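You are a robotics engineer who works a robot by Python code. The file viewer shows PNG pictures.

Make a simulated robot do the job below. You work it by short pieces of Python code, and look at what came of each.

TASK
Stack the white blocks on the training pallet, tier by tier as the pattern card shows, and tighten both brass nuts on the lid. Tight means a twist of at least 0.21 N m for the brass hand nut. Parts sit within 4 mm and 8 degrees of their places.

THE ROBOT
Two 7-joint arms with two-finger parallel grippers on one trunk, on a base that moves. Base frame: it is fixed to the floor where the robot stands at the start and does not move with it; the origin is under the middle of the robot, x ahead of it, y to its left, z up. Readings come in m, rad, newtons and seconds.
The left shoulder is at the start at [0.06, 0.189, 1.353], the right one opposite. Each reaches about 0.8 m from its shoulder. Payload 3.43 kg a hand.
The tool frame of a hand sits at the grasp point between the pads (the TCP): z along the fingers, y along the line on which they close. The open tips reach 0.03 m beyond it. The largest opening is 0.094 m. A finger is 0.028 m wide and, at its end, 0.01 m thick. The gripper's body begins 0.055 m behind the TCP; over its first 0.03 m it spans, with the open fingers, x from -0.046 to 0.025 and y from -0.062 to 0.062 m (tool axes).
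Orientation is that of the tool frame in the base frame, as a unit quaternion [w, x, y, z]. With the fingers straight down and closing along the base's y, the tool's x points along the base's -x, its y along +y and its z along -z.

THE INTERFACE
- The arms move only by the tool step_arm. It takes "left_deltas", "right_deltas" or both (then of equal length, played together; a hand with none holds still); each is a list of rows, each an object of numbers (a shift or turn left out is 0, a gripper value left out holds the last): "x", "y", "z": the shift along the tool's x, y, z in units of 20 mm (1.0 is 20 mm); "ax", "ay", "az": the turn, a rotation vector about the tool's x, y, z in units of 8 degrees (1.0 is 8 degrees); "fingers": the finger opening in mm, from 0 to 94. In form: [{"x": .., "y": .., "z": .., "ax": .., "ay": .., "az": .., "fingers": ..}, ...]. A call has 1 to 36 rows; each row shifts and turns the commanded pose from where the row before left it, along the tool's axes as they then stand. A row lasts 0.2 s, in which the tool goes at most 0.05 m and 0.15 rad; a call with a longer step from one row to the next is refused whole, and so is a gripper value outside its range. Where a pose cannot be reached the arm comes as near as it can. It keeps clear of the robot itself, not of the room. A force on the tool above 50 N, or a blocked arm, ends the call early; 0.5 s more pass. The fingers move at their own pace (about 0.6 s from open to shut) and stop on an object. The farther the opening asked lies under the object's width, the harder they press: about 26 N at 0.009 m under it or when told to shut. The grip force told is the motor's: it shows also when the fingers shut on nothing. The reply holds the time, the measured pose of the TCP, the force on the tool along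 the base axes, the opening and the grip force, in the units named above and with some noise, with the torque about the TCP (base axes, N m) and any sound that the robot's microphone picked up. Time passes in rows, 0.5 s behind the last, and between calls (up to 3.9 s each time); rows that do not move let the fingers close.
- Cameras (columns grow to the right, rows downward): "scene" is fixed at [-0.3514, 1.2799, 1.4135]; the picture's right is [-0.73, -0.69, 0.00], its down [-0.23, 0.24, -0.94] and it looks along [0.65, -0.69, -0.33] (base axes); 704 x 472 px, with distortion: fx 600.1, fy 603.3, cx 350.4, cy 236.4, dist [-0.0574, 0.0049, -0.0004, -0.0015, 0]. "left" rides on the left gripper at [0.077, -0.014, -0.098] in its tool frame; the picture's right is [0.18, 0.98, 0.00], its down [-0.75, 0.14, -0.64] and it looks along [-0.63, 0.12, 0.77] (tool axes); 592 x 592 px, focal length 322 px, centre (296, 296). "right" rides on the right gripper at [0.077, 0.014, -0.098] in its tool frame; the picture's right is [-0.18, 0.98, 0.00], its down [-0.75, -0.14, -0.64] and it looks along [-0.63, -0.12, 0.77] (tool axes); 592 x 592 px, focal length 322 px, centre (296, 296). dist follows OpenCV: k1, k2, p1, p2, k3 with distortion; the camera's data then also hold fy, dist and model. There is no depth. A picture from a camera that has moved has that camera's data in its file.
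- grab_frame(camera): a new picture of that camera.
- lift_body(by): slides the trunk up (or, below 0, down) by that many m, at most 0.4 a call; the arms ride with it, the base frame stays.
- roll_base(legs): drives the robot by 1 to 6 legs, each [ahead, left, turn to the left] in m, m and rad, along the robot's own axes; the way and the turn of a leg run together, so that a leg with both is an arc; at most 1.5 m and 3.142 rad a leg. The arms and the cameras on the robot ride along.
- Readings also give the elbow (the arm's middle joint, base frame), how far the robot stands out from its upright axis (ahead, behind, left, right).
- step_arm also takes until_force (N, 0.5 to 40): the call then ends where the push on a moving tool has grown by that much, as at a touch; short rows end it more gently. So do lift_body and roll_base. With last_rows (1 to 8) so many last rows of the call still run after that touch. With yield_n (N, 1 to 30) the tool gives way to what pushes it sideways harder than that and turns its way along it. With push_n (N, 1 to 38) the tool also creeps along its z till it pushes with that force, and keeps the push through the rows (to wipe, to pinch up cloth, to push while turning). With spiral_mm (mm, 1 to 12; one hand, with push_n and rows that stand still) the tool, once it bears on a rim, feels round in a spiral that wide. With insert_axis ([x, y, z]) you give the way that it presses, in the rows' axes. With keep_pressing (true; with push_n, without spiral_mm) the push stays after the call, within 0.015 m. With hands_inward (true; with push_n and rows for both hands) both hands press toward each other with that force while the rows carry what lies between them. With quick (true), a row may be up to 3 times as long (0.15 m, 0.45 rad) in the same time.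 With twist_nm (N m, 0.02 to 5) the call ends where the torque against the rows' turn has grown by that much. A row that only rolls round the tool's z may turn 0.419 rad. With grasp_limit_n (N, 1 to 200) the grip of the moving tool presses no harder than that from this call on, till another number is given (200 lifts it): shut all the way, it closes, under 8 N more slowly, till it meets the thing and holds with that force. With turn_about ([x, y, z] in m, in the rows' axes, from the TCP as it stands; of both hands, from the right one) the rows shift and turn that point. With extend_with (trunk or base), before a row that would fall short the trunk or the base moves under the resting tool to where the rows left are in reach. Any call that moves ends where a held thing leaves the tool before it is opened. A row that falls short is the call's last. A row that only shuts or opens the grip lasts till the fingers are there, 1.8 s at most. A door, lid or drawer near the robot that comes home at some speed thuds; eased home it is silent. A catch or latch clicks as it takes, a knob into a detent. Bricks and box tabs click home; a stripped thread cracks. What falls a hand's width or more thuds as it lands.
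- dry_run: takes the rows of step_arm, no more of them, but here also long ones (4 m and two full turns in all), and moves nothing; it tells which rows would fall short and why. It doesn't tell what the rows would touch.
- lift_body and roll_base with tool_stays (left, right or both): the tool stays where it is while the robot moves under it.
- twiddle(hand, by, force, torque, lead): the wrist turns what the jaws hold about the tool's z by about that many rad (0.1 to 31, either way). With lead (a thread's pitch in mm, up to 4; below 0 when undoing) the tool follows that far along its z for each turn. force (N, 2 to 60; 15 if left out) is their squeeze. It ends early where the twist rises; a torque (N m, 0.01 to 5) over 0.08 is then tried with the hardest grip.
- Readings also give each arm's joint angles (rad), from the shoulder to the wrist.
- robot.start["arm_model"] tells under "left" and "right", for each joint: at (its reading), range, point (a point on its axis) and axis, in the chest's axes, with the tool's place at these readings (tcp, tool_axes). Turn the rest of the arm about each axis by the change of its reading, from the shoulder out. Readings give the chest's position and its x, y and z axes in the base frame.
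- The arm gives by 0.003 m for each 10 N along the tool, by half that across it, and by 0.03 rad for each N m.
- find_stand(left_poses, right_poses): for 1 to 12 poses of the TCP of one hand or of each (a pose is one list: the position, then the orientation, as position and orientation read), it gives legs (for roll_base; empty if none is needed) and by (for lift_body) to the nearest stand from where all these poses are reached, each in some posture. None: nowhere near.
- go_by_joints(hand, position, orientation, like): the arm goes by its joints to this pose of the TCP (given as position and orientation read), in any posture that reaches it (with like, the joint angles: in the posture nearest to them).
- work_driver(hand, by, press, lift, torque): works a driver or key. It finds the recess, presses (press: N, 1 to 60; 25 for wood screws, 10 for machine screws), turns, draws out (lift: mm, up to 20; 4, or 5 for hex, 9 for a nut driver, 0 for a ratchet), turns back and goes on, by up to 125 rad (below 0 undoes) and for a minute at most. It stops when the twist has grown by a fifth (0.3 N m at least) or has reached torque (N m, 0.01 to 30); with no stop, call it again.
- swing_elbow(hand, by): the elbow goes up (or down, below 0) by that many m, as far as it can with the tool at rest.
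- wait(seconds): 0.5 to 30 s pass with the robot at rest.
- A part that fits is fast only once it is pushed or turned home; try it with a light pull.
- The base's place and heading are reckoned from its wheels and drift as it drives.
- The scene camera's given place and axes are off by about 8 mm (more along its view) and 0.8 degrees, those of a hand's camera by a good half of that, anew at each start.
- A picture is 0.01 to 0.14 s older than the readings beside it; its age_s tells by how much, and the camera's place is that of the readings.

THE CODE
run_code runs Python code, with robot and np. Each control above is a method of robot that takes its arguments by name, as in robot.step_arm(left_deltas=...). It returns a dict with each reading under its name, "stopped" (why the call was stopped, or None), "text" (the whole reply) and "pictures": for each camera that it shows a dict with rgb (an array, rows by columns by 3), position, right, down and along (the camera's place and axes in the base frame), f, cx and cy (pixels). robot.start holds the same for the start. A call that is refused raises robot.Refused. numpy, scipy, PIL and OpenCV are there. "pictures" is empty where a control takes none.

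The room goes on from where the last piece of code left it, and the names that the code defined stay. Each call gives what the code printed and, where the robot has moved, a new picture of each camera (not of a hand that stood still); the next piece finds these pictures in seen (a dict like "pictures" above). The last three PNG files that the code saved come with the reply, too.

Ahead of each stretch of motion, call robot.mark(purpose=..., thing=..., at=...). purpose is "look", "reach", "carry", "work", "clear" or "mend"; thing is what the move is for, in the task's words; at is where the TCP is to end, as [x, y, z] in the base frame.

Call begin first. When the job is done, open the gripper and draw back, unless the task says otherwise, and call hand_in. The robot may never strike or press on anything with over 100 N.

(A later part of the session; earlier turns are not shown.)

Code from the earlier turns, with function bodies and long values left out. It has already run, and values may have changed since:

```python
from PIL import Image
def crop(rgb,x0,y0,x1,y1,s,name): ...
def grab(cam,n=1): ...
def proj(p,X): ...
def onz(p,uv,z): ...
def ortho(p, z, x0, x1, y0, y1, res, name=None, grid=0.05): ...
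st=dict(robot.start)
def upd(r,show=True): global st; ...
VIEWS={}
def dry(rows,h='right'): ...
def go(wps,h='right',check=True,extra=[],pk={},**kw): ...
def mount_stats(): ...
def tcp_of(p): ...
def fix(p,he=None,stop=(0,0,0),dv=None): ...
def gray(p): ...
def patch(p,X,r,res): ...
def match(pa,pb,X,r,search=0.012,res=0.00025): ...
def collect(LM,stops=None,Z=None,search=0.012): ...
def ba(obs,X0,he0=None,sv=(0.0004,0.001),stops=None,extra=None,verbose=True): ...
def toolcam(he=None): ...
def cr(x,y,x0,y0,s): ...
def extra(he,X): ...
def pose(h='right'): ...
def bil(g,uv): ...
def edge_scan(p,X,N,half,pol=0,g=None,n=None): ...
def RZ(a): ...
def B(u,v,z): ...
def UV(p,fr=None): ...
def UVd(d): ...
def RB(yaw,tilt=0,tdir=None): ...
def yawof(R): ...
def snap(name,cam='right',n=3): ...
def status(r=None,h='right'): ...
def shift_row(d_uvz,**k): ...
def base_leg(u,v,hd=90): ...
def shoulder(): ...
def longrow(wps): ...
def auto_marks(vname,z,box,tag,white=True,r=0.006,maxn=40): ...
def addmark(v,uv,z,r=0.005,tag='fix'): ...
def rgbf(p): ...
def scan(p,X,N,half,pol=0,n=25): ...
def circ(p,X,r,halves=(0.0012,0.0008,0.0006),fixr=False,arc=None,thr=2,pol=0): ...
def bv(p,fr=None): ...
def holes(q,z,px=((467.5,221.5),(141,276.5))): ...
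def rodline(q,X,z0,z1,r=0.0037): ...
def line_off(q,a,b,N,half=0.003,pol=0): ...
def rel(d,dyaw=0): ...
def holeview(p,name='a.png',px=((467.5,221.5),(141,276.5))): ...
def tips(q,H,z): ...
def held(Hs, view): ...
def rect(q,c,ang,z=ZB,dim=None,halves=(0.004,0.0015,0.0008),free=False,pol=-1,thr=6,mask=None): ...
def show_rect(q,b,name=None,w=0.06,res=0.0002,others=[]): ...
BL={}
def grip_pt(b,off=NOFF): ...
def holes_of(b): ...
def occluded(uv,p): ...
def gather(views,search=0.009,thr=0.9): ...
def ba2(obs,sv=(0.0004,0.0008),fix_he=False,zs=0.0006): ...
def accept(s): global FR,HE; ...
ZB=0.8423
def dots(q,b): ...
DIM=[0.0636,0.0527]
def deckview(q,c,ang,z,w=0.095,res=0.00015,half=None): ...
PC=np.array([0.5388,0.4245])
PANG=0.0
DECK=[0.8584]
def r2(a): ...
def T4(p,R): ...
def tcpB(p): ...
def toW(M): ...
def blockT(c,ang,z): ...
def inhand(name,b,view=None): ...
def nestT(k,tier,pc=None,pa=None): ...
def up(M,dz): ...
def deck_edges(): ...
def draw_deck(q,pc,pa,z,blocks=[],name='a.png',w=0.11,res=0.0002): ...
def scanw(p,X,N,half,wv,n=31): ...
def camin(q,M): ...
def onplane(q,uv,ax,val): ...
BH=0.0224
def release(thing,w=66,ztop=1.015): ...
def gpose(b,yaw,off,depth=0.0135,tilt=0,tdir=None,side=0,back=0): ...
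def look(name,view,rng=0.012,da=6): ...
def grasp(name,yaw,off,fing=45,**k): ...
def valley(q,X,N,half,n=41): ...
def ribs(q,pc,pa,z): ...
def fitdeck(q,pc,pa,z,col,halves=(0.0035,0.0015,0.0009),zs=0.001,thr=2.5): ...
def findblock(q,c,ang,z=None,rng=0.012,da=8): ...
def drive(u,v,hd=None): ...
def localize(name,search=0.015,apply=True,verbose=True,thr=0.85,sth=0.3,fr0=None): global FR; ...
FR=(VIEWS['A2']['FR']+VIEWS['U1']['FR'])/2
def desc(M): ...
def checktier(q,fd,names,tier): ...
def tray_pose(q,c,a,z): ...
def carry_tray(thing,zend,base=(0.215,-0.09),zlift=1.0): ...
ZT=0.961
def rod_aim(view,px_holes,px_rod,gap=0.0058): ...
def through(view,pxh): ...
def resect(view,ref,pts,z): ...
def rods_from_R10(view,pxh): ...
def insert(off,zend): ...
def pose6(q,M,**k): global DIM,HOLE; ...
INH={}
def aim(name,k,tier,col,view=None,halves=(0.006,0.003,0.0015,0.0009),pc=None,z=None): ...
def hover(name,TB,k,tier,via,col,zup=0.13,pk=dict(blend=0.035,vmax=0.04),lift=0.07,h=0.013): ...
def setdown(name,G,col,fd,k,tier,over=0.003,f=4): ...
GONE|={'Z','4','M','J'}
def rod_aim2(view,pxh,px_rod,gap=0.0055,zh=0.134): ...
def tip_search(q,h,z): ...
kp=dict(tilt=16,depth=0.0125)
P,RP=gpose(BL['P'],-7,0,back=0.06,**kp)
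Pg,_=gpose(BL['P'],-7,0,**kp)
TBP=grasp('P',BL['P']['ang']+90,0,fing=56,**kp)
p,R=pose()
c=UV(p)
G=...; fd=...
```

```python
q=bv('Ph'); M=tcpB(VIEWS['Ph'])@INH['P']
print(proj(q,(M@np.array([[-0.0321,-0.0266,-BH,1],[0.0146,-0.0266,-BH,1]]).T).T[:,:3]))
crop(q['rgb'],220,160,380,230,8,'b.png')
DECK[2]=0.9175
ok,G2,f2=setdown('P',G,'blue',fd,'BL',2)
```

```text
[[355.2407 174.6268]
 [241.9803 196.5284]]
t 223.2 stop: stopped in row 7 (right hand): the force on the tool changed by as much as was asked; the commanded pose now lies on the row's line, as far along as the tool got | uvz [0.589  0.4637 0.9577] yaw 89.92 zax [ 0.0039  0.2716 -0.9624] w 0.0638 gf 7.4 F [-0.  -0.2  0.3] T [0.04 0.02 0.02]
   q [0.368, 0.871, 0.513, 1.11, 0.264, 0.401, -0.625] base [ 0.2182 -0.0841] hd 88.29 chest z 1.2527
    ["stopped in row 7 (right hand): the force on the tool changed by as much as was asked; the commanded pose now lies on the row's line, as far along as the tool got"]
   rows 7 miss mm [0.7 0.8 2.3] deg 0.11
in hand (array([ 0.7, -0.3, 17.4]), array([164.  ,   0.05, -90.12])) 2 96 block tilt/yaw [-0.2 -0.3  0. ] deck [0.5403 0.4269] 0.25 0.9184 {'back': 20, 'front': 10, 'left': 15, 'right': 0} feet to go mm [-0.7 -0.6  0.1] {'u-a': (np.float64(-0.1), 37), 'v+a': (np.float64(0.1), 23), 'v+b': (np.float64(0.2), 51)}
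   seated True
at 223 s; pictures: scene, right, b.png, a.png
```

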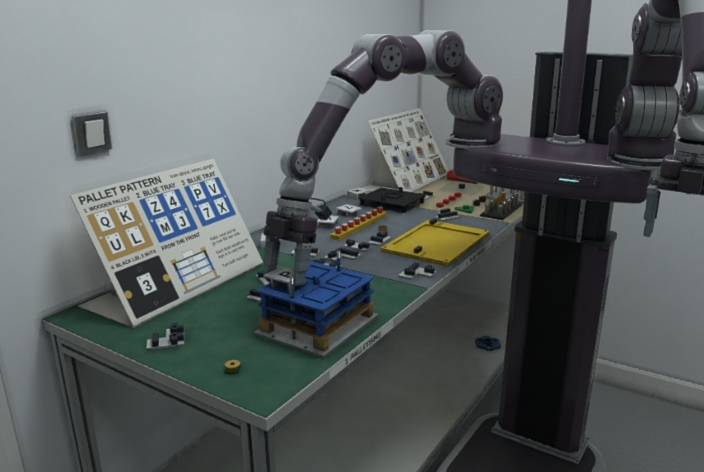

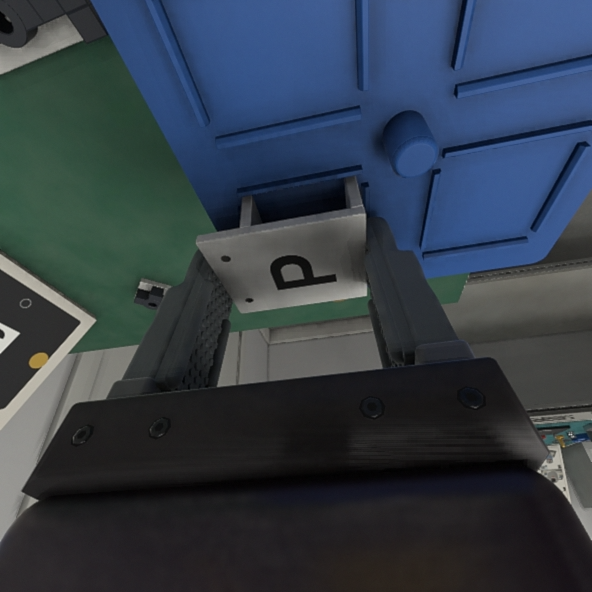

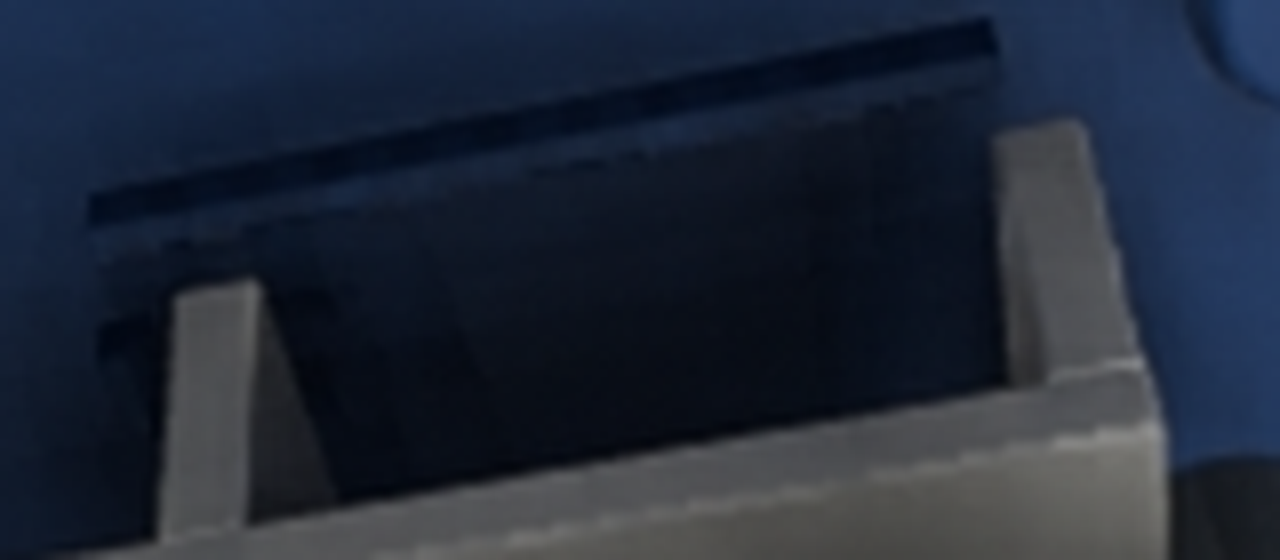

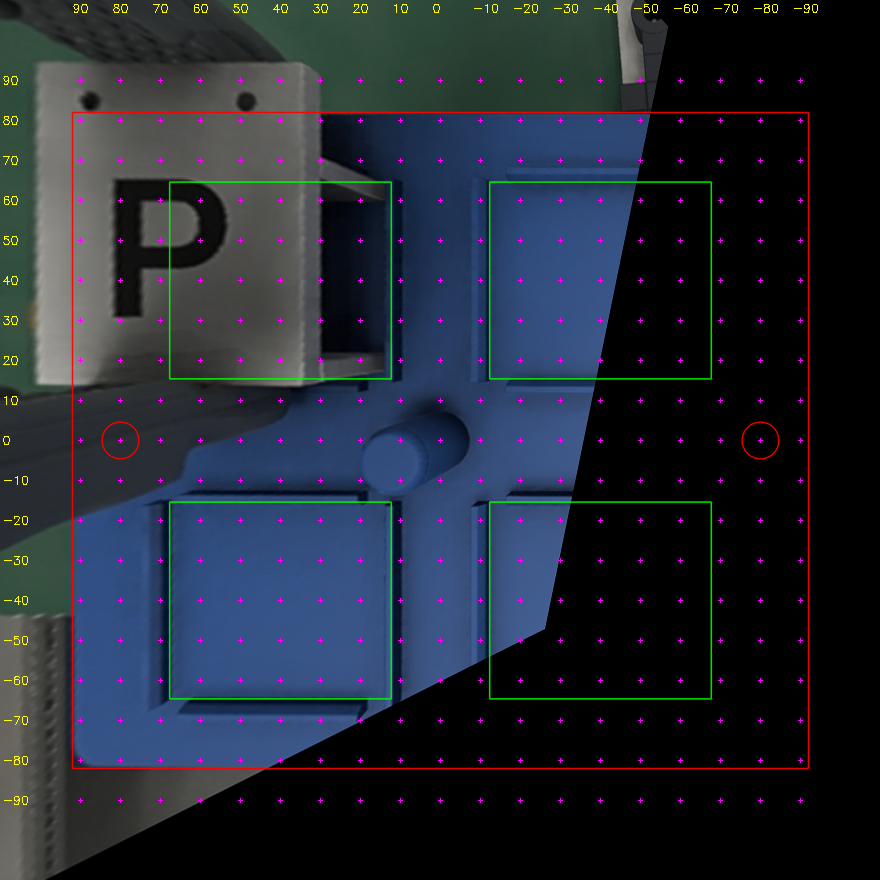

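```python
a=ortho(bv('S3'),0.821,0.78,1.1,-0.72,-0.38,0.0005,None,0.02); b=ortho(bv('S2'),0.821,0.78,1.1,-0.72,-0.38,0.0005,None,0.02)
Image.fromarray(np.hstack([a,b])).save('a.png')
Sn=grab('scene',6); crop(Sn['rgb'],240,150,360,300,7,'b.png'); crop(Sn['rgb'],330,100,470,220,7,'c.png')
```

```text
at 223 s; pictures: a.png, b.png, c.png
```

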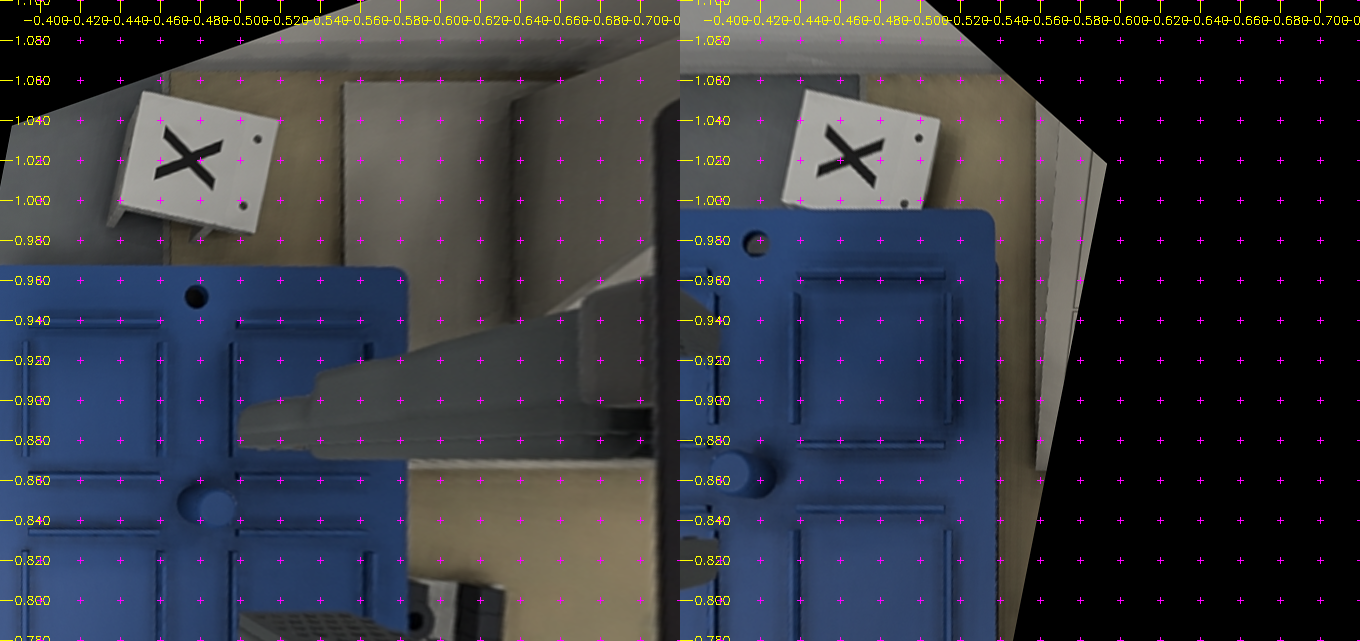

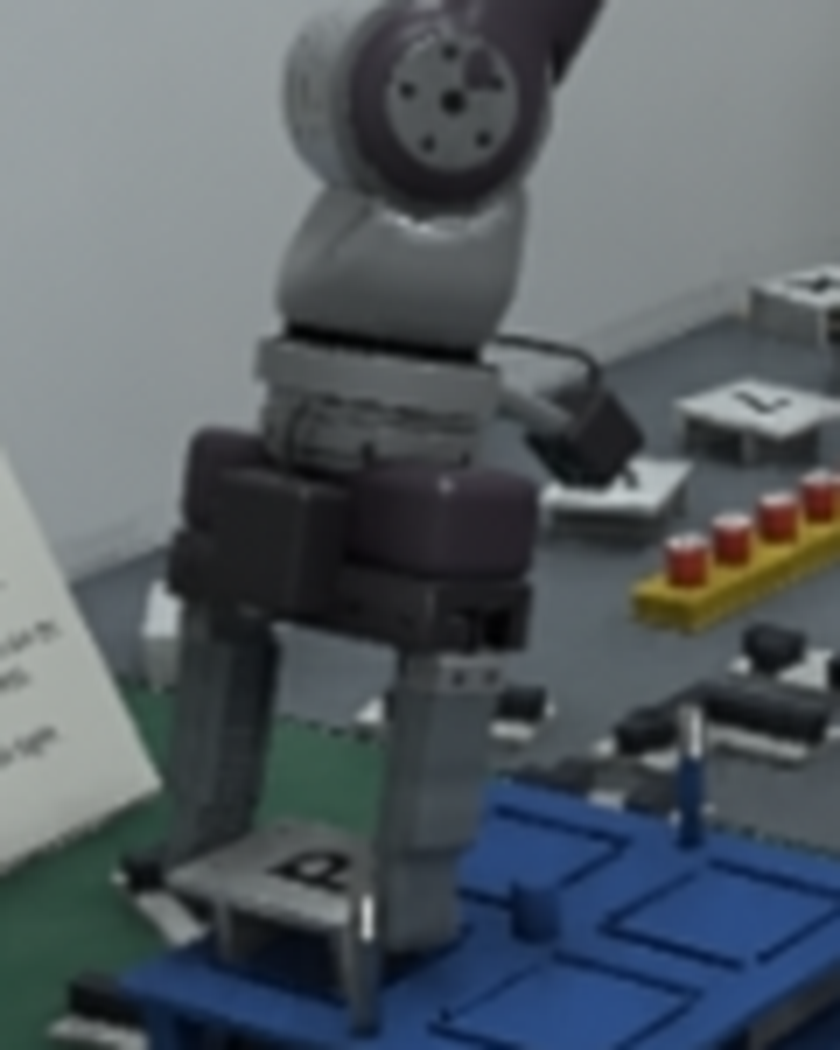

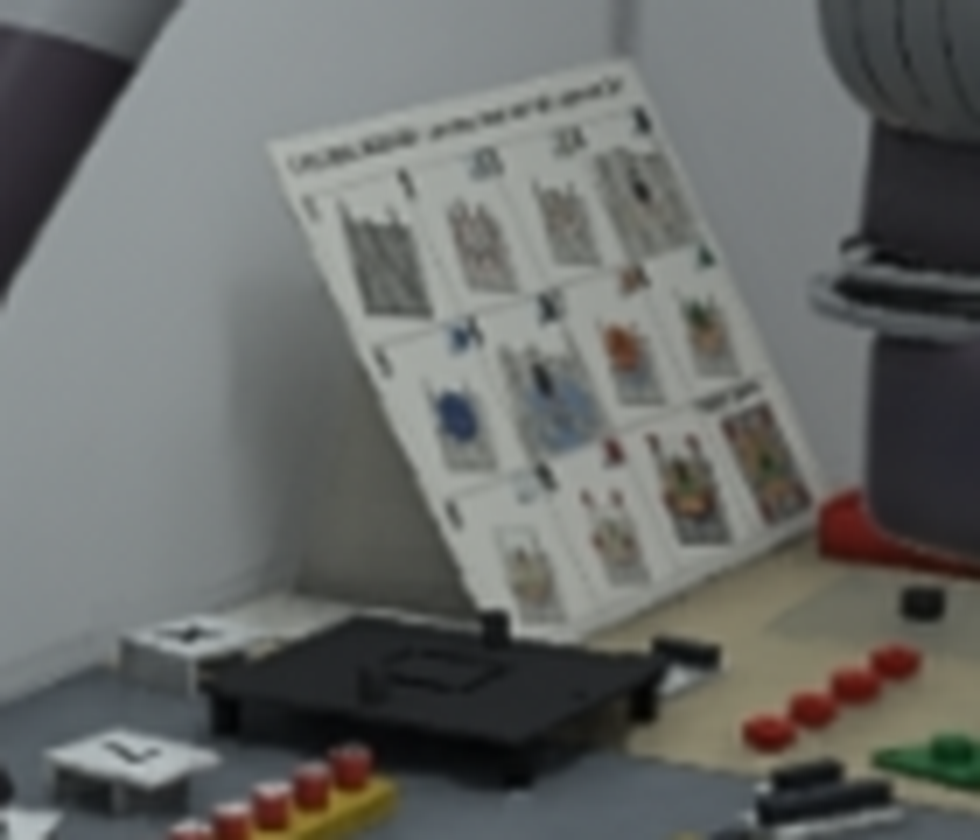

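```python
c=release('white block P',w=75); R=pose()[1]
r=go([(B(c[0],c[1]-0.012,1.01),R),(B(0.66,0.30,1.03),RB(30,16))],pk=dict(blend=0.025))
kx=dict(tilt=19,depth=0.012)
robot.mark(purpose='reach',thing='white block X',at=list(gpose(BL['X'],-12,0,**kx)[0]))
r=drive(0.215,-0.37,88.5)
snap('A6'); localize('A6')
BL['X']['c']=np.array([1.0065,-0.472])
P,RX=gpose(BL['X'],-12,0,back=0.06,**kx); Pg,_=gpose(BL['X'],-12,0,**kx)
print(dry(longrow([(B(0.85,-0.38,1.0),RB(-5,18)),(P,RX),(Pg,RX)])))
```

```text
t 226.6 stop: None | uvz [0.6622 0.3001 1.0287] yaw 30.13 zax [ 0.2404  0.142  -0.9602] w 0.0755 gf 0.1 F [-0.6 -0.1  0.4] T [-0.03 -0.01 -0.02]
   q [0.572, 0.307, 0.789, 1.539, -0.445, 0.276, 0.859] base [ 0.2182 -0.0841] hd 88.29 chest z 1.2527
   rows 11 miss mm [ 2.2  0.1 -1.3] deg 0.28
t 229.2 stop: None | uvz [0.6567 0.0188 1.0293] yaw 30.63 zax [ 0.24    0.142  -0.9603] w 0.0755 gf 0.1 F [-0.2  0.6 -0.4] T [-0.   -0.02 -0.03]
   q [0.572, 0.307, 0.787, 1.538, -0.445, 0.278, 0.859] base [ 0.2158 -0.3708] hd 88.75 chest z 1.2531
loc A6 n 33 / 37 rms mm 1.23 dth 0.23 shift mm [2.8 1.4] span [0.31 0.52]
every row is in reach
at 229 s; pictures: scene, right, left
```

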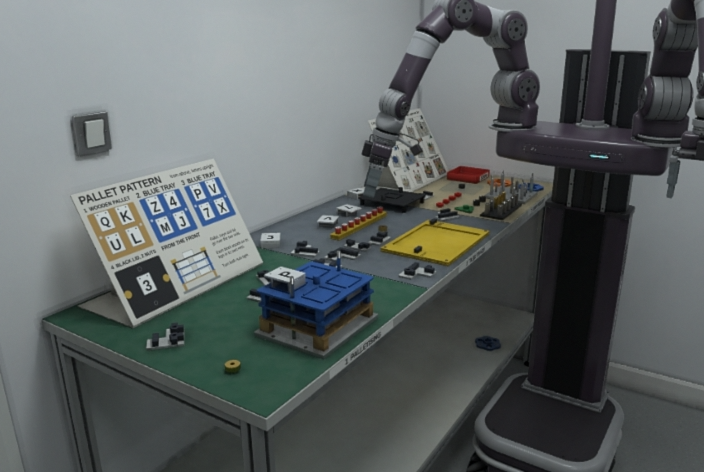

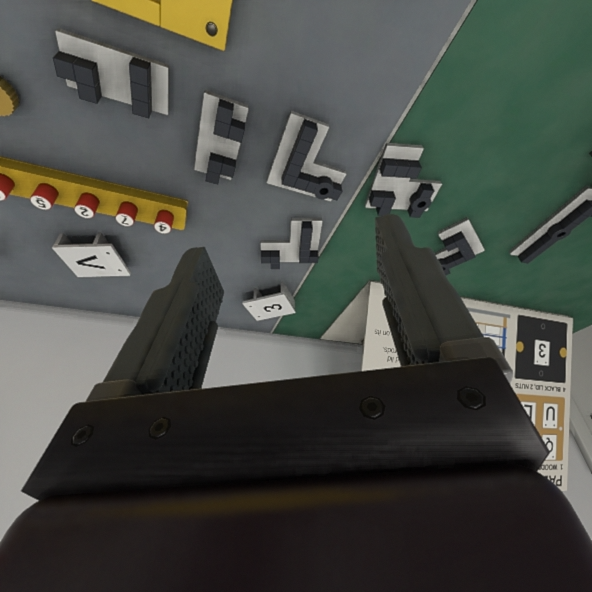

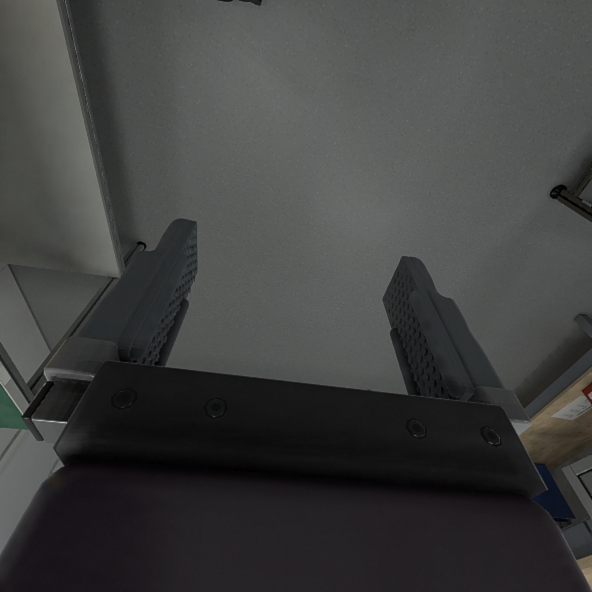

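```python
Pb=P+RZ(FR[2]).apply([0,0.005,0])
r=go([(B(0.86,-0.30,0.985),RB(-5,19)),(B(0.955,-0.44,0.95),RX),(Pb,RX)],pk=dict(blend=0.04,acc=0.25))
look('X','X1');
```

```text
t 233.1 stop: None | uvz [ 0.9808 -0.4645  0.9144] yaw -12.37 zax [ 0.3153 -0.0672 -0.9466] w 0.0755 gf 0.0 F [-0.4 -0.6 -0.4] T [ 0.03  0.04 -0.01]
   q [1.798, 1.354, 0.065, 0.935, 0.035, 0.459, -0.068] base [ 0.2113 -0.37  ] hd 88.52 chest z 1.2529
   rows 17 miss mm [-0.3 -2.9 -1.5] deg 0.43
X moved mm [-2.2 -4. ] {'c': array([ 1.0043, -0.476 ]), 'ang': np.float64(-102.37346503506633), 'dim': array([0.0636, 0.0527]), 'n': array([22, 22, 22, 22]), 'err': 0.1252765845790143, 'z': 0.8423, 'score': 88, 'dots': 2}
at 233 s; pictures: scene, right, a.png
```

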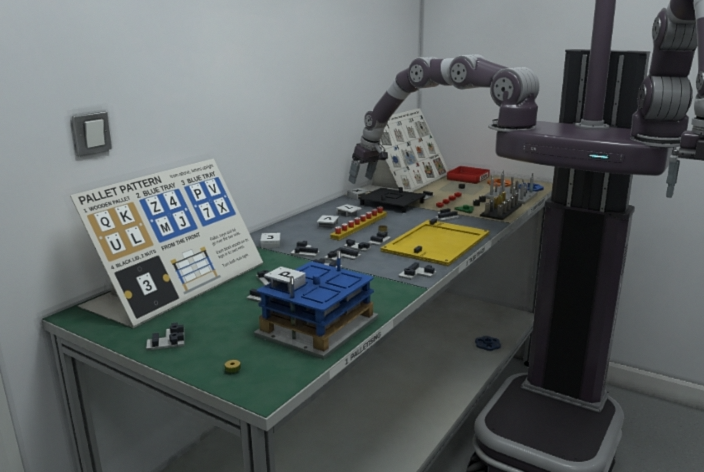

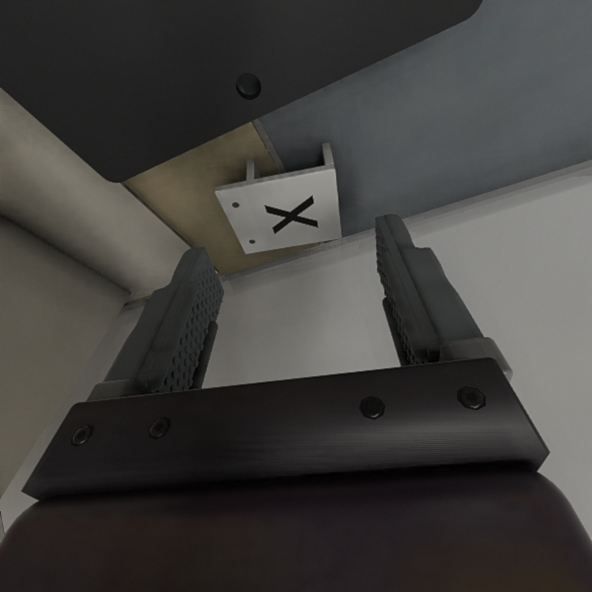

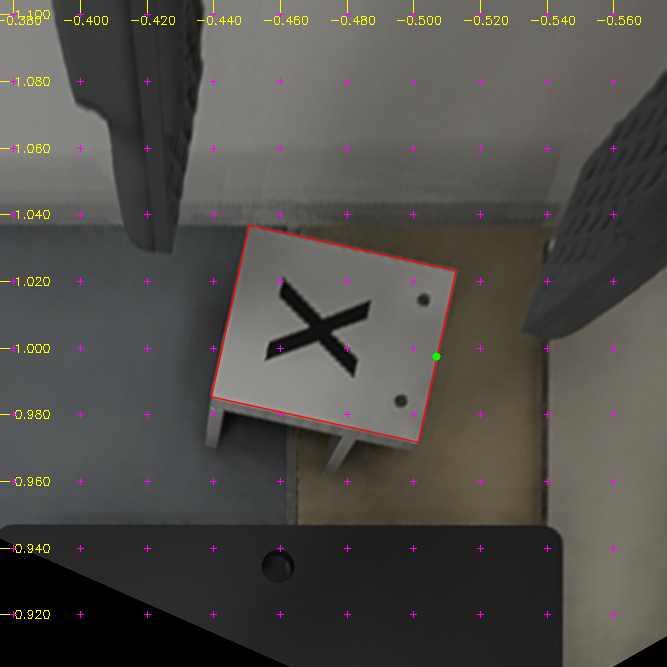

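```python
TBX=grasp('X',BL['X']['ang']+90,0,fing=56,**kx)
if TBX is not None:
    p,R=pose(); c=UV(p); INH['X']=TBX
    GX=nestT('FR',2)@np.linalg.inv(TBX); robot.mark(purpose='carry',thing='white block X',at=list(toW(GX)[0]))
    b=st['robot x, y, heading']; bb=UV([b[0],b[1],0]); dv=np.array([0.215,-0.09])-bb[:2]
    Gp=up(GX,0.075); Gp[:2,3]-=dv
    r=go([(B(c[0]-0.02,c[1]+0.01,c[2]+0.06),R),(B(0.78,-0.2,1.01),RB(30,19)),toW(Gp)],pk=dict(blend=0.05,vmax=0.04))
    if r is not None and not r['stopped']:
        r=drive(0.215,-0.09); snap('A7'); localize('A7')
        q=bv('A7'); print(fitdeck(q,PC,PANG,DECK[2],'blue',halves=(0.008,0.004,0.0015,0.0009)))
```

```text
t 236.5 stop: None | uvz [ 1.0011 -0.4737  0.8593] yaw -12.21 zax [ 0.317  -0.0693 -0.9459] w 0.0637 gf 7.4 F [-0.5 -0.1  0. ] T [0.03 0.03 0.03]
   q [1.806, 1.728, -0.084, 0.539, 0.026, 0.627, -0.068] base [ 0.2113 -0.37  ] hd 88.52 chest z 1.2529
    ['right_mean force: [0.06, 0.04, 0.14]']
   rows 8 miss mm [3.2 0.9 0.1] deg 0.18
in hand [ 0.0003 -0.0004  0.0179] [19  1 10 22] 61 turned 0.5
t 241.5 stop: None | uvz [0.5    0.0978 1.0284] yaw 89.80 zax [ 0.0125  0.3199 -0.9474] w 0.0637 gf 7.6 F [-0.4  0.6 -0.2] T [ 0.02 -0.04 -0.01]
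   q [0.253, 0.461, 0.506, 1.763, 0.698, 0.124, -0.96] base [ 0.2113 -0.3701] hd 88.52 chest z 1.2533
   rows 23 miss mm [-3.4 -1.1 -3.5] deg 0.71
t 244.2 stop: None | uvz [0.5045 0.3766 1.0304] yaw 89.75 zax [ 0.0071  0.3229 -0.9464] w 0.0637 gf 7.0 F [-0.6 -0.1 -0.2] T [-0.02 -0.02 -0.02]
   q [0.253, 0.456, 0.508, 1.759, 0.702, 0.126, -0.963] base [ 0.2149 -0.0943] hd 88.58 chest z 1.2535
loc A7 n 4 / 5 rms mm 1.26 dth 0.33 shift mm [0.7 0.3] span [0.14 0.28]
(array([0.5394, 0.4166]), np.float64(-0.4792329272192496), np.float64(0.9192170073166381), {'back': 27, 'front': 26, 'left': 0, 'right': 28})
at 244 s; pictures: scene, right, left
```

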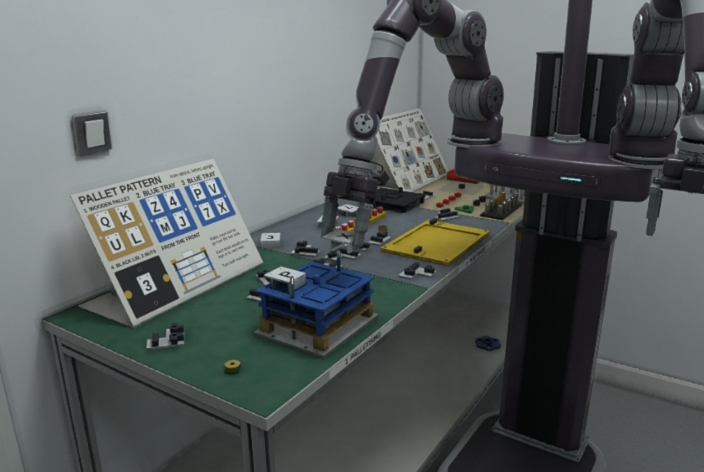

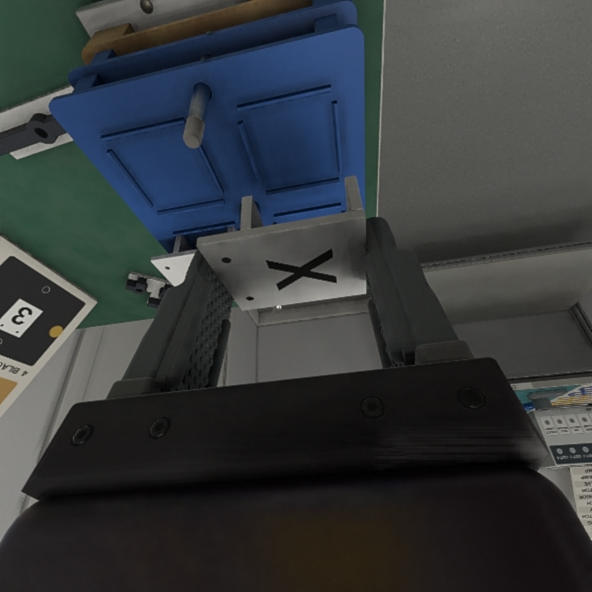

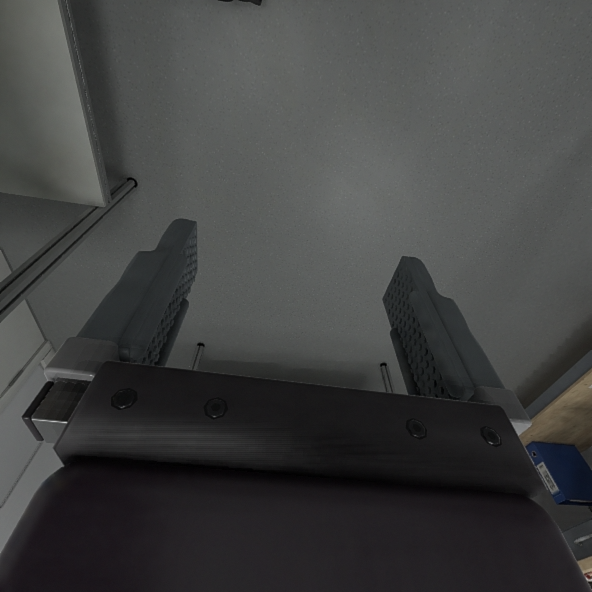

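```python
q=bv('A7'); print(circ(q,onz(q,(193,141),ZT),0.00305,halves=(0.001,0.0006)))
fd=fitdeck(q,PC,-0.4,DECK[2],'blue',halves=(0.003,0.0015,0.0009)); print(fd,ribs(q,*fd[:3])); draw_deck(q,*fd[:3],res=0.00025);
```

```text
(array([0.5394, 0.3463, 0.961 ]), np.float64(0.0030414024677784843), 0.053753331379040384, 51)
(array([0.5396, 0.4275]), np.float64(-0.5590925154786205), np.float64(0.9192579628200787), {'back': 28, 'front': 25, 'left': 0, 'right': 33}) {'u+b': (np.float64(0.1), 16), 'v+a': (np.float64(-1.3), 4), 'v+b': (np.float64(-1.3), 7)}
at 244 s; pictures: a.png
```

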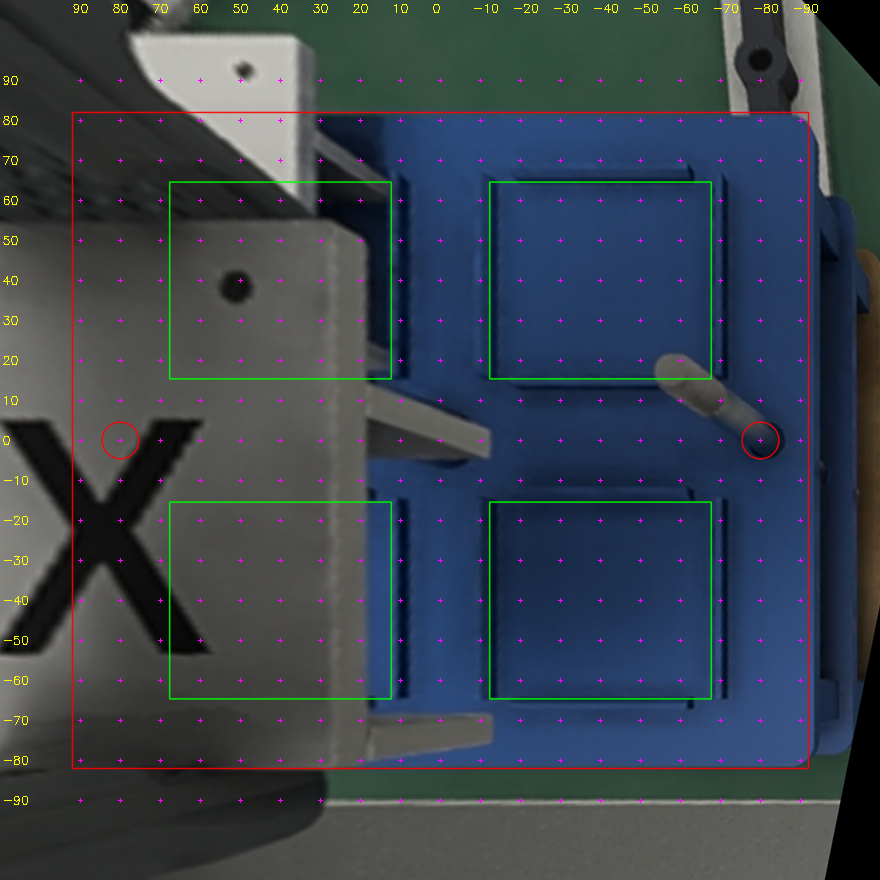

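```python
def reframe(pc,pa):
    """move the bench frame so that the stack seen at (pc, pa) lies at (PC, 0)"""
    global FR
    w=B(pc[0],pc[1],0); th=FR[2]+np.radians(pa); o=w-RZ(th).apply([PC[0],PC[1],0]); FR=np.array([o[0],o[1],th])
reframe((0.5396,0.426),-0.5)
_fd=fitdeck
def fitdeck(q,pc,pa,z,col,**k):
    f=_fd(q,pc,pa,z,col,**k); rb=ribs(q,*f[:3]); nom={'u+':0.0,'u-':0.0,'v+':0.3,'v-':-0.35}; d=np.zeros(2)
    for ax,nm in enumerate('uv'):
        v=[(x[0]-nom[key[:2]],x[1]) for key,x in rb.items() if key[0]==nm and x[1]>=6]
        if v: 
            m=np.average([a for a,b in v],weights=[b for a,b in v]); d[ax]=m if abs(m)>0.45 else 0
    if d.any(): print('   rib correction mm',d)
    return (f[0]+r2(f[1])@d/1000,*f[1:])
GX=nestT('FR',2)@np.linalg.inv(TBX)
r=go([toW(up(GX,0.05)),toW(up(GX,0.016))],pk=dict(vmax=0.025,blend=0.015))
G,fd,e,tl=aim('X','FR',2,'blue',halves=(0.004,0.002,0.0009))
```

```text
t 245.5 stop: None | uvz [0.5054 0.3786 0.9736] yaw 89.55 zax [ 0.0044  0.3247 -0.9458] w 0.0637 gf 8.0 F [ 0.2 -0.   0.3] T [-0.05  0.04  0.01]
   q [0.26, 0.433, 0.887, 1.431, 0.894, 0.112, -1.154] base [ 0.2148 -0.0962] hd 88.75 chest z 1.2535
   rows 5 miss mm [-1.7 -0.5  0.6] deg 0.18
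in hand (array([ 0.1, -0.3, 18.2]), array([161.02,  -0.41, -90.17])) 2 85 block tilt/yaw [-0.   0.2 -0.2] deck [0.5389 0.4265] 0.03 0.9194 {'back': 26, 'front': 10, 'left': 9, 'right': 32} feet to go mm [  1.9   2.1 -14.5] {'u+a': (np.float64(0.1), 5)}
at 246 s; pictures: scene, right, a.png
```

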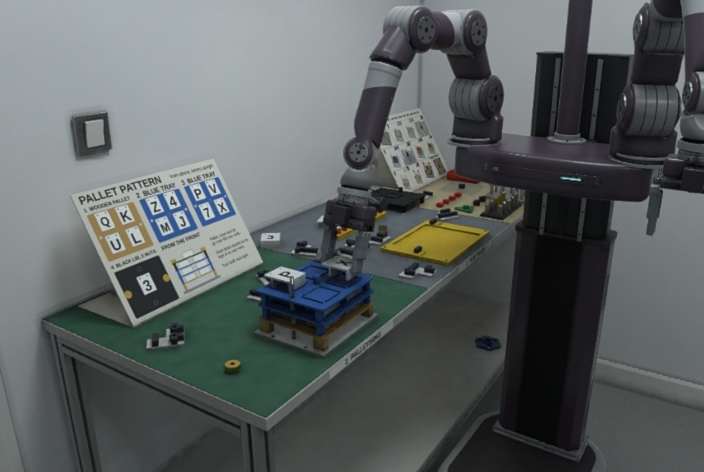

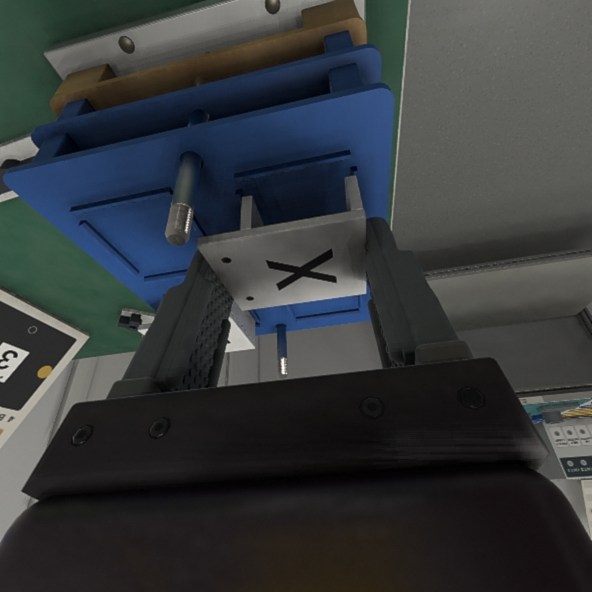

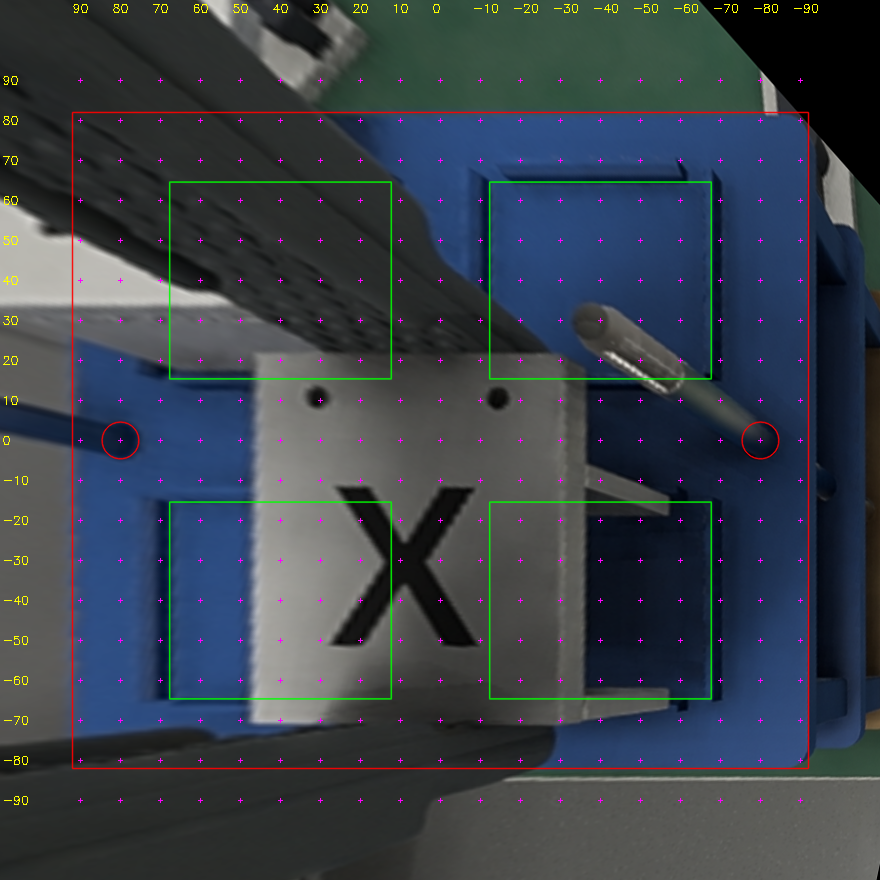

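```python
ok,G2,f2=setdown('X',G,'blue',fd,'FR',2)
BL['V']=findblock(bv('A6'),(0.905,-0.13),109); print(BL['V'])
if ok:
    c=release('white block X',w=74); R=pose()[1]
    P,RV=gpose(BL['V'],BL['V']['ang'],0.004,back=0.06)
    robot.mark(purpose='reach',thing='white block V',at=list(gpose(BL['V'],BL['V']['ang'],0.004)[0]))
    r=go([(B(c[0],c[1],1.03),R),(B(0.68,0.18,1.025),RB(97,8),66),(B(0.88,-0.10,0.975),RV,66),(P,RV,66)],pk=dict(blend=0.04))
    look('V','V1')
```

```text
t 247.3 stop: stopped in row 7 (right hand): the force on the tool changed by as much as was asked; the commanded pose now lies on the row's line, as far along as the tool got | uvz [0.5094 0.3806 0.9583] yaw 89.99 zax [ 0.0011  0.3246 -0.9459] w 0.0637 gf 7.9 F [-0.1  0.8 -0.3] T [-0.01 -0.01  0.  ]
   q [0.269, 0.461, 0.939, 1.349, 0.906, 0.117, -1.18] base [ 0.2148 -0.0962] hd 88.75 chest z 1.2535
    ["stopped in row 7 (right hand): the force on the tool changed by as much as was asked; the commanded pose now lies on the row's line, as far along as the tool got"]
   rows 7 miss mm [ 2.1 -0.1  2.3] deg 0.26
in hand (array([ 0.1, -0.3, 18.1]), array([161.04,  -0.25, -90.2 ])) 2 95 block tilt/yaw [-0.   0.1  0.3] deck [0.54   0.4252] -0.04 0.9187 {'back': 25, 'front': 16, 'left': 5, 'right': 32} feet to go mm [-1.1 -1.2 -0.1] {'u+a': (np.float64(0.2), 20)}
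   seated True
{'c': array([ 0.9052, -0.1363]), 'ang': np.float64(108.52414256686944), 'dim': array([0.0636, 0.0527]), 'n': array([ 9, 17, 12, 12]), 'err': 0.12222241153531954, 'z': 0.8423, 'score': 88, 'dots': 1}
t 252.2 stop: None | uvz [ 0.9031 -0.1323  0.9185] yaw 108.79 zax [ 0.0014  0.0028 -1.    ] w 0.0661 gf 0.0 F [-1.   0.3  0.1] T [ 0.    0.01 -0.04]
   q [1.733, 1.098, 0.398, 0.92, 0.003, 0.724, -2.087] base [ 0.2148 -0.0962] hd 88.75 chest z 1.2539
   rows 19 miss mm [-0.9  0.2 -0.3] deg 0.32
V moved mm [-0.4  1.2] {'c': array([ 0.9048, -0.1351]), 'ang': np.float64(109.02831719784244), 'dim': array([0.0636, 0.0527]), 'n': array([22, 22, 22, 22]), 'err': 0.1694044056779015, 'z': 0.8423, 'score': 88, 'dots': 2}
at 252 s; pictures: scene, right, a.png
```

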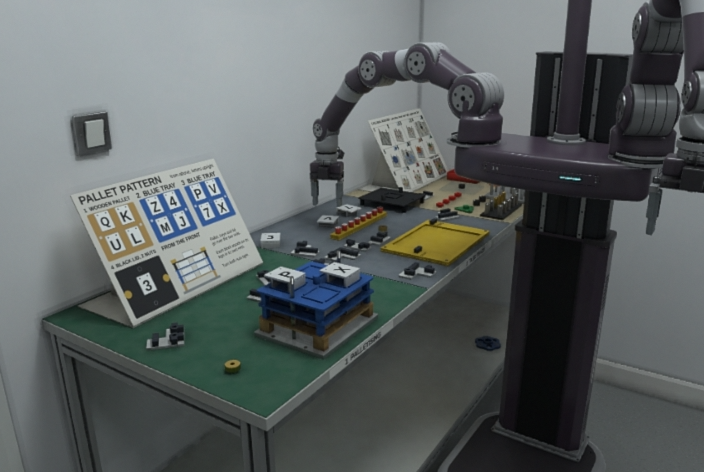

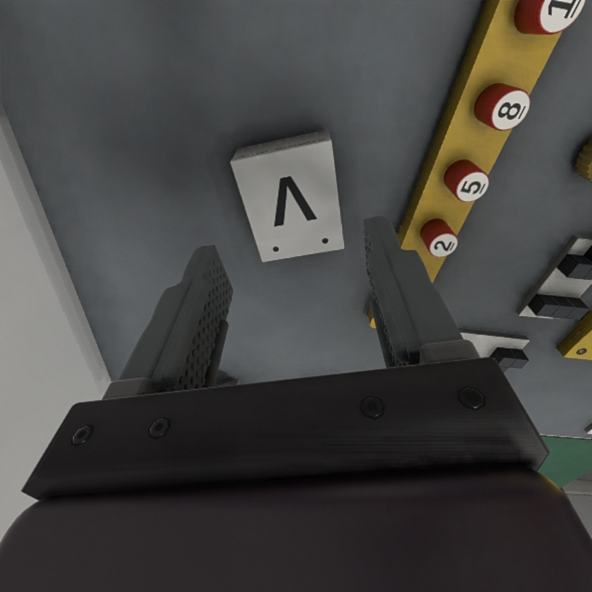

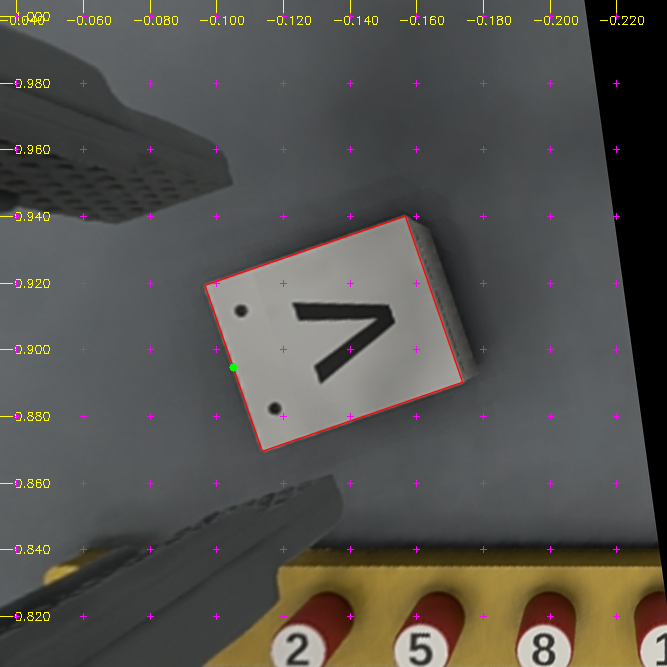

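```python
GONE|={'P','X'}
TBV=grasp('V',BL['V']['ang'],0.004)
if TBV is not None:
    G,fd=hover('V',TBV,'BR',2,[(B(0.74,0.10,1.015),RB(55))],'blue',zup=0.07,lift=0.08,h=0.016)
```

```text
t 255.8 stop: None | uvz [ 0.9048 -0.1307  0.8586] yaw 108.71 zax [ 0.001   0.0027 -1.    ] w 0.0525 gf 8.2 F [0.8 0.4 1. ] T [-0.04 -0.01 -0.01]
   q [1.728, 1.292, 0.363, 0.794, 0.003, 0.691, -2.08] base [ 0.2148 -0.0962] hd 88.75 chest z 1.2539
    ['right_mean force: [0.21, 0.18, 0.28]']
   rows 8 miss mm [ 1.3  0.7 -0.2] deg 0.36
in hand [ 0.0044 -0.0004  0.0163] [ 0  7 22 19] 79 turned -0.2
t 261.1 stop: None | uvz [0.5913 0.3839 0.9682] yaw 0.07 zax [ 0.0006 -0.0087 -1.    ] w 0.0525 gf 7.8 F [-1.   0.6 -0.8] T [-0.03  0.02 -0.01]
   q [0.393, 0.791, 0.522, 1.197, -0.005, 0.635, 1.157] base [ 0.2148 -0.0962] hd 88.75 chest z 1.2534
   rows 21 miss mm [-0.6 -1.  -4. ] deg 0.43
in hand (array([ 4.5, -0.3, 16.4]), array([ 179.73,   -0.11, -179.82])) 2 99 block tilt/yaw [-0.8  0.1 -0.1] deck [0.5408 0.4242] 0.1 0.9175 {'back': 1, 'front': 0, 'left': 10, 'right': 24} feet to go mm [  2.9   1.1 -12. ] {'u+a': (np.float64(0.2), 25), 'u+b': (np.float64(0.3), 22), 'v+a': (np.float64(0.4), 14)}
at 261 s; pictures: scene, right, a.png
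```

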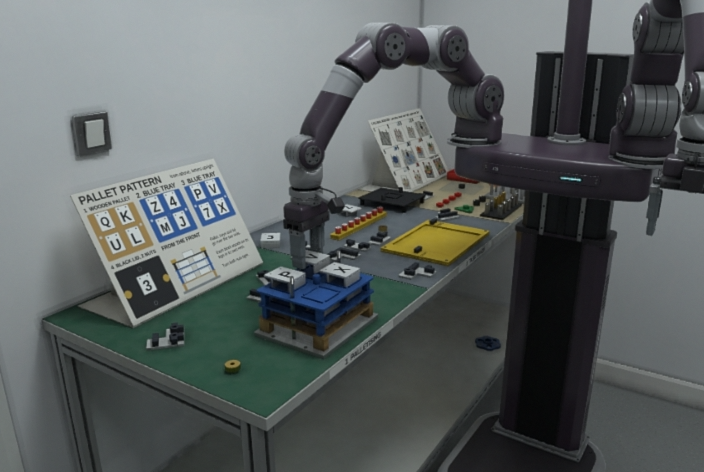

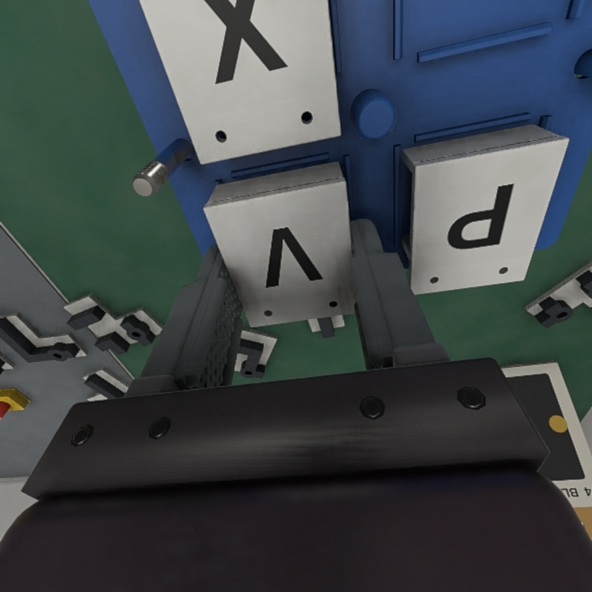

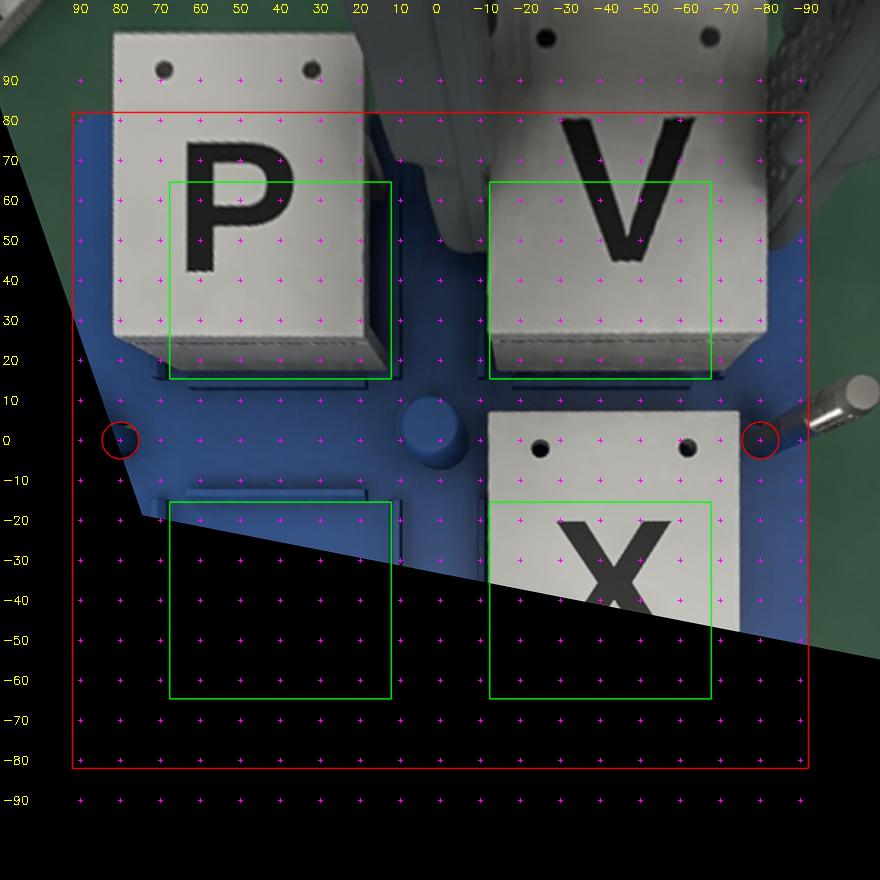

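```python
ok,G2,f2=setdown('V',G,'blue',fd,'BR',2)
if ok:
    c=release('white block V',w=64); R=pose()[1]
    k7=dict(tilt=4); y7=BL['7']['ang']-180
    P,R7_=gpose(BL['7'],y7,0.003,back=0.06,**k7)
    robot.mark(purpose='reach',thing='white block 7',at=list(gpose(BL['7'],y7,0.003,**k7)[0]))
    r=go([(B(c[0],c[1],1.025),R),(B(0.70,0.15,1.02),RB(-4,2),66),(B(0.88,-0.23,0.975),R7_,66),(P,R7_,66)],pk=dict(blend=0.04))
    look('7','71')
```

```text
t 262.8 stop: stopped in row 6 (right hand): the force on the tool changed by as much as was asked; the commanded pose now lies on the row's line, as far along as the tool got | uvz [0.5946 0.3851 0.9568] yaw 0.00 zax [ 0.0012 -0.0089 -1.    ] w 0.0525 gf 8.0 F [-0.1  0.1 -0.8] T [-0.   -0.01 -0.02]
   q [0.398, 0.831, 0.518, 1.169, -0.005, 0.627, 1.152] base [ 0.2148 -0.0962] hd 88.75 chest z 1.2534
    ["stopped in row 6 (right hand): the force on the tool changed by as much as was asked; the commanded pose now lies on the row's line, as far along as the tool got"]
   rows 6 miss mm [ 0.5 -0.   3.6] deg 0.28
   rib correction mm [0.7483 0.    ]
in hand (array([ 4.6, -0.4, 16.1]), array([-179.71,   -0.16, -179.89])) 2 98 block tilt/yaw [-0.2  0.1 -0.1] deck [0.5403 0.4241] 0.01 0.9182 {'back': 1, 'front': 0, 'left': 4, 'right': 24} feet to go mm [-1.  -0.4 -0. ] {'u+a': (np.float64(-0.1), 19), 'u+b': (np.float64(0.0), 24), 'v+a': (np.float64(0.4), 15)}
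   seated True
t 268.6 stop: None | uvz [ 0.9087 -0.2698  0.9159] yaw -8.14 zax [ 0.0661 -0.0042 -0.9978] w 0.0664 gf 0.1 F [-0.6  0.2  0. ] T [0.02 0.02 0.  ]
   q [1.986, 1.278, 0.267, 0.733, 0.035, 0.803, -0.319] base [ 0.2148 -0.0962] hd 88.75 chest z 1.2534
   rows 21 miss mm [ 1.9  3.1 -2.7] deg 0.37
7 moved mm [1.6 3.5] {'c': array([ 0.9168, -0.2706]), 'ang': np.float64(172.19719724373695), 'dim': array([0.0636, 0.0527]), 'n': array([12, 22, 22, 17]), 'err': 0.27254361377934194, 'z': 0.8423, 'score': 88, 'dots': 2}
at 269 s; pictures: scene, right, a.png
```

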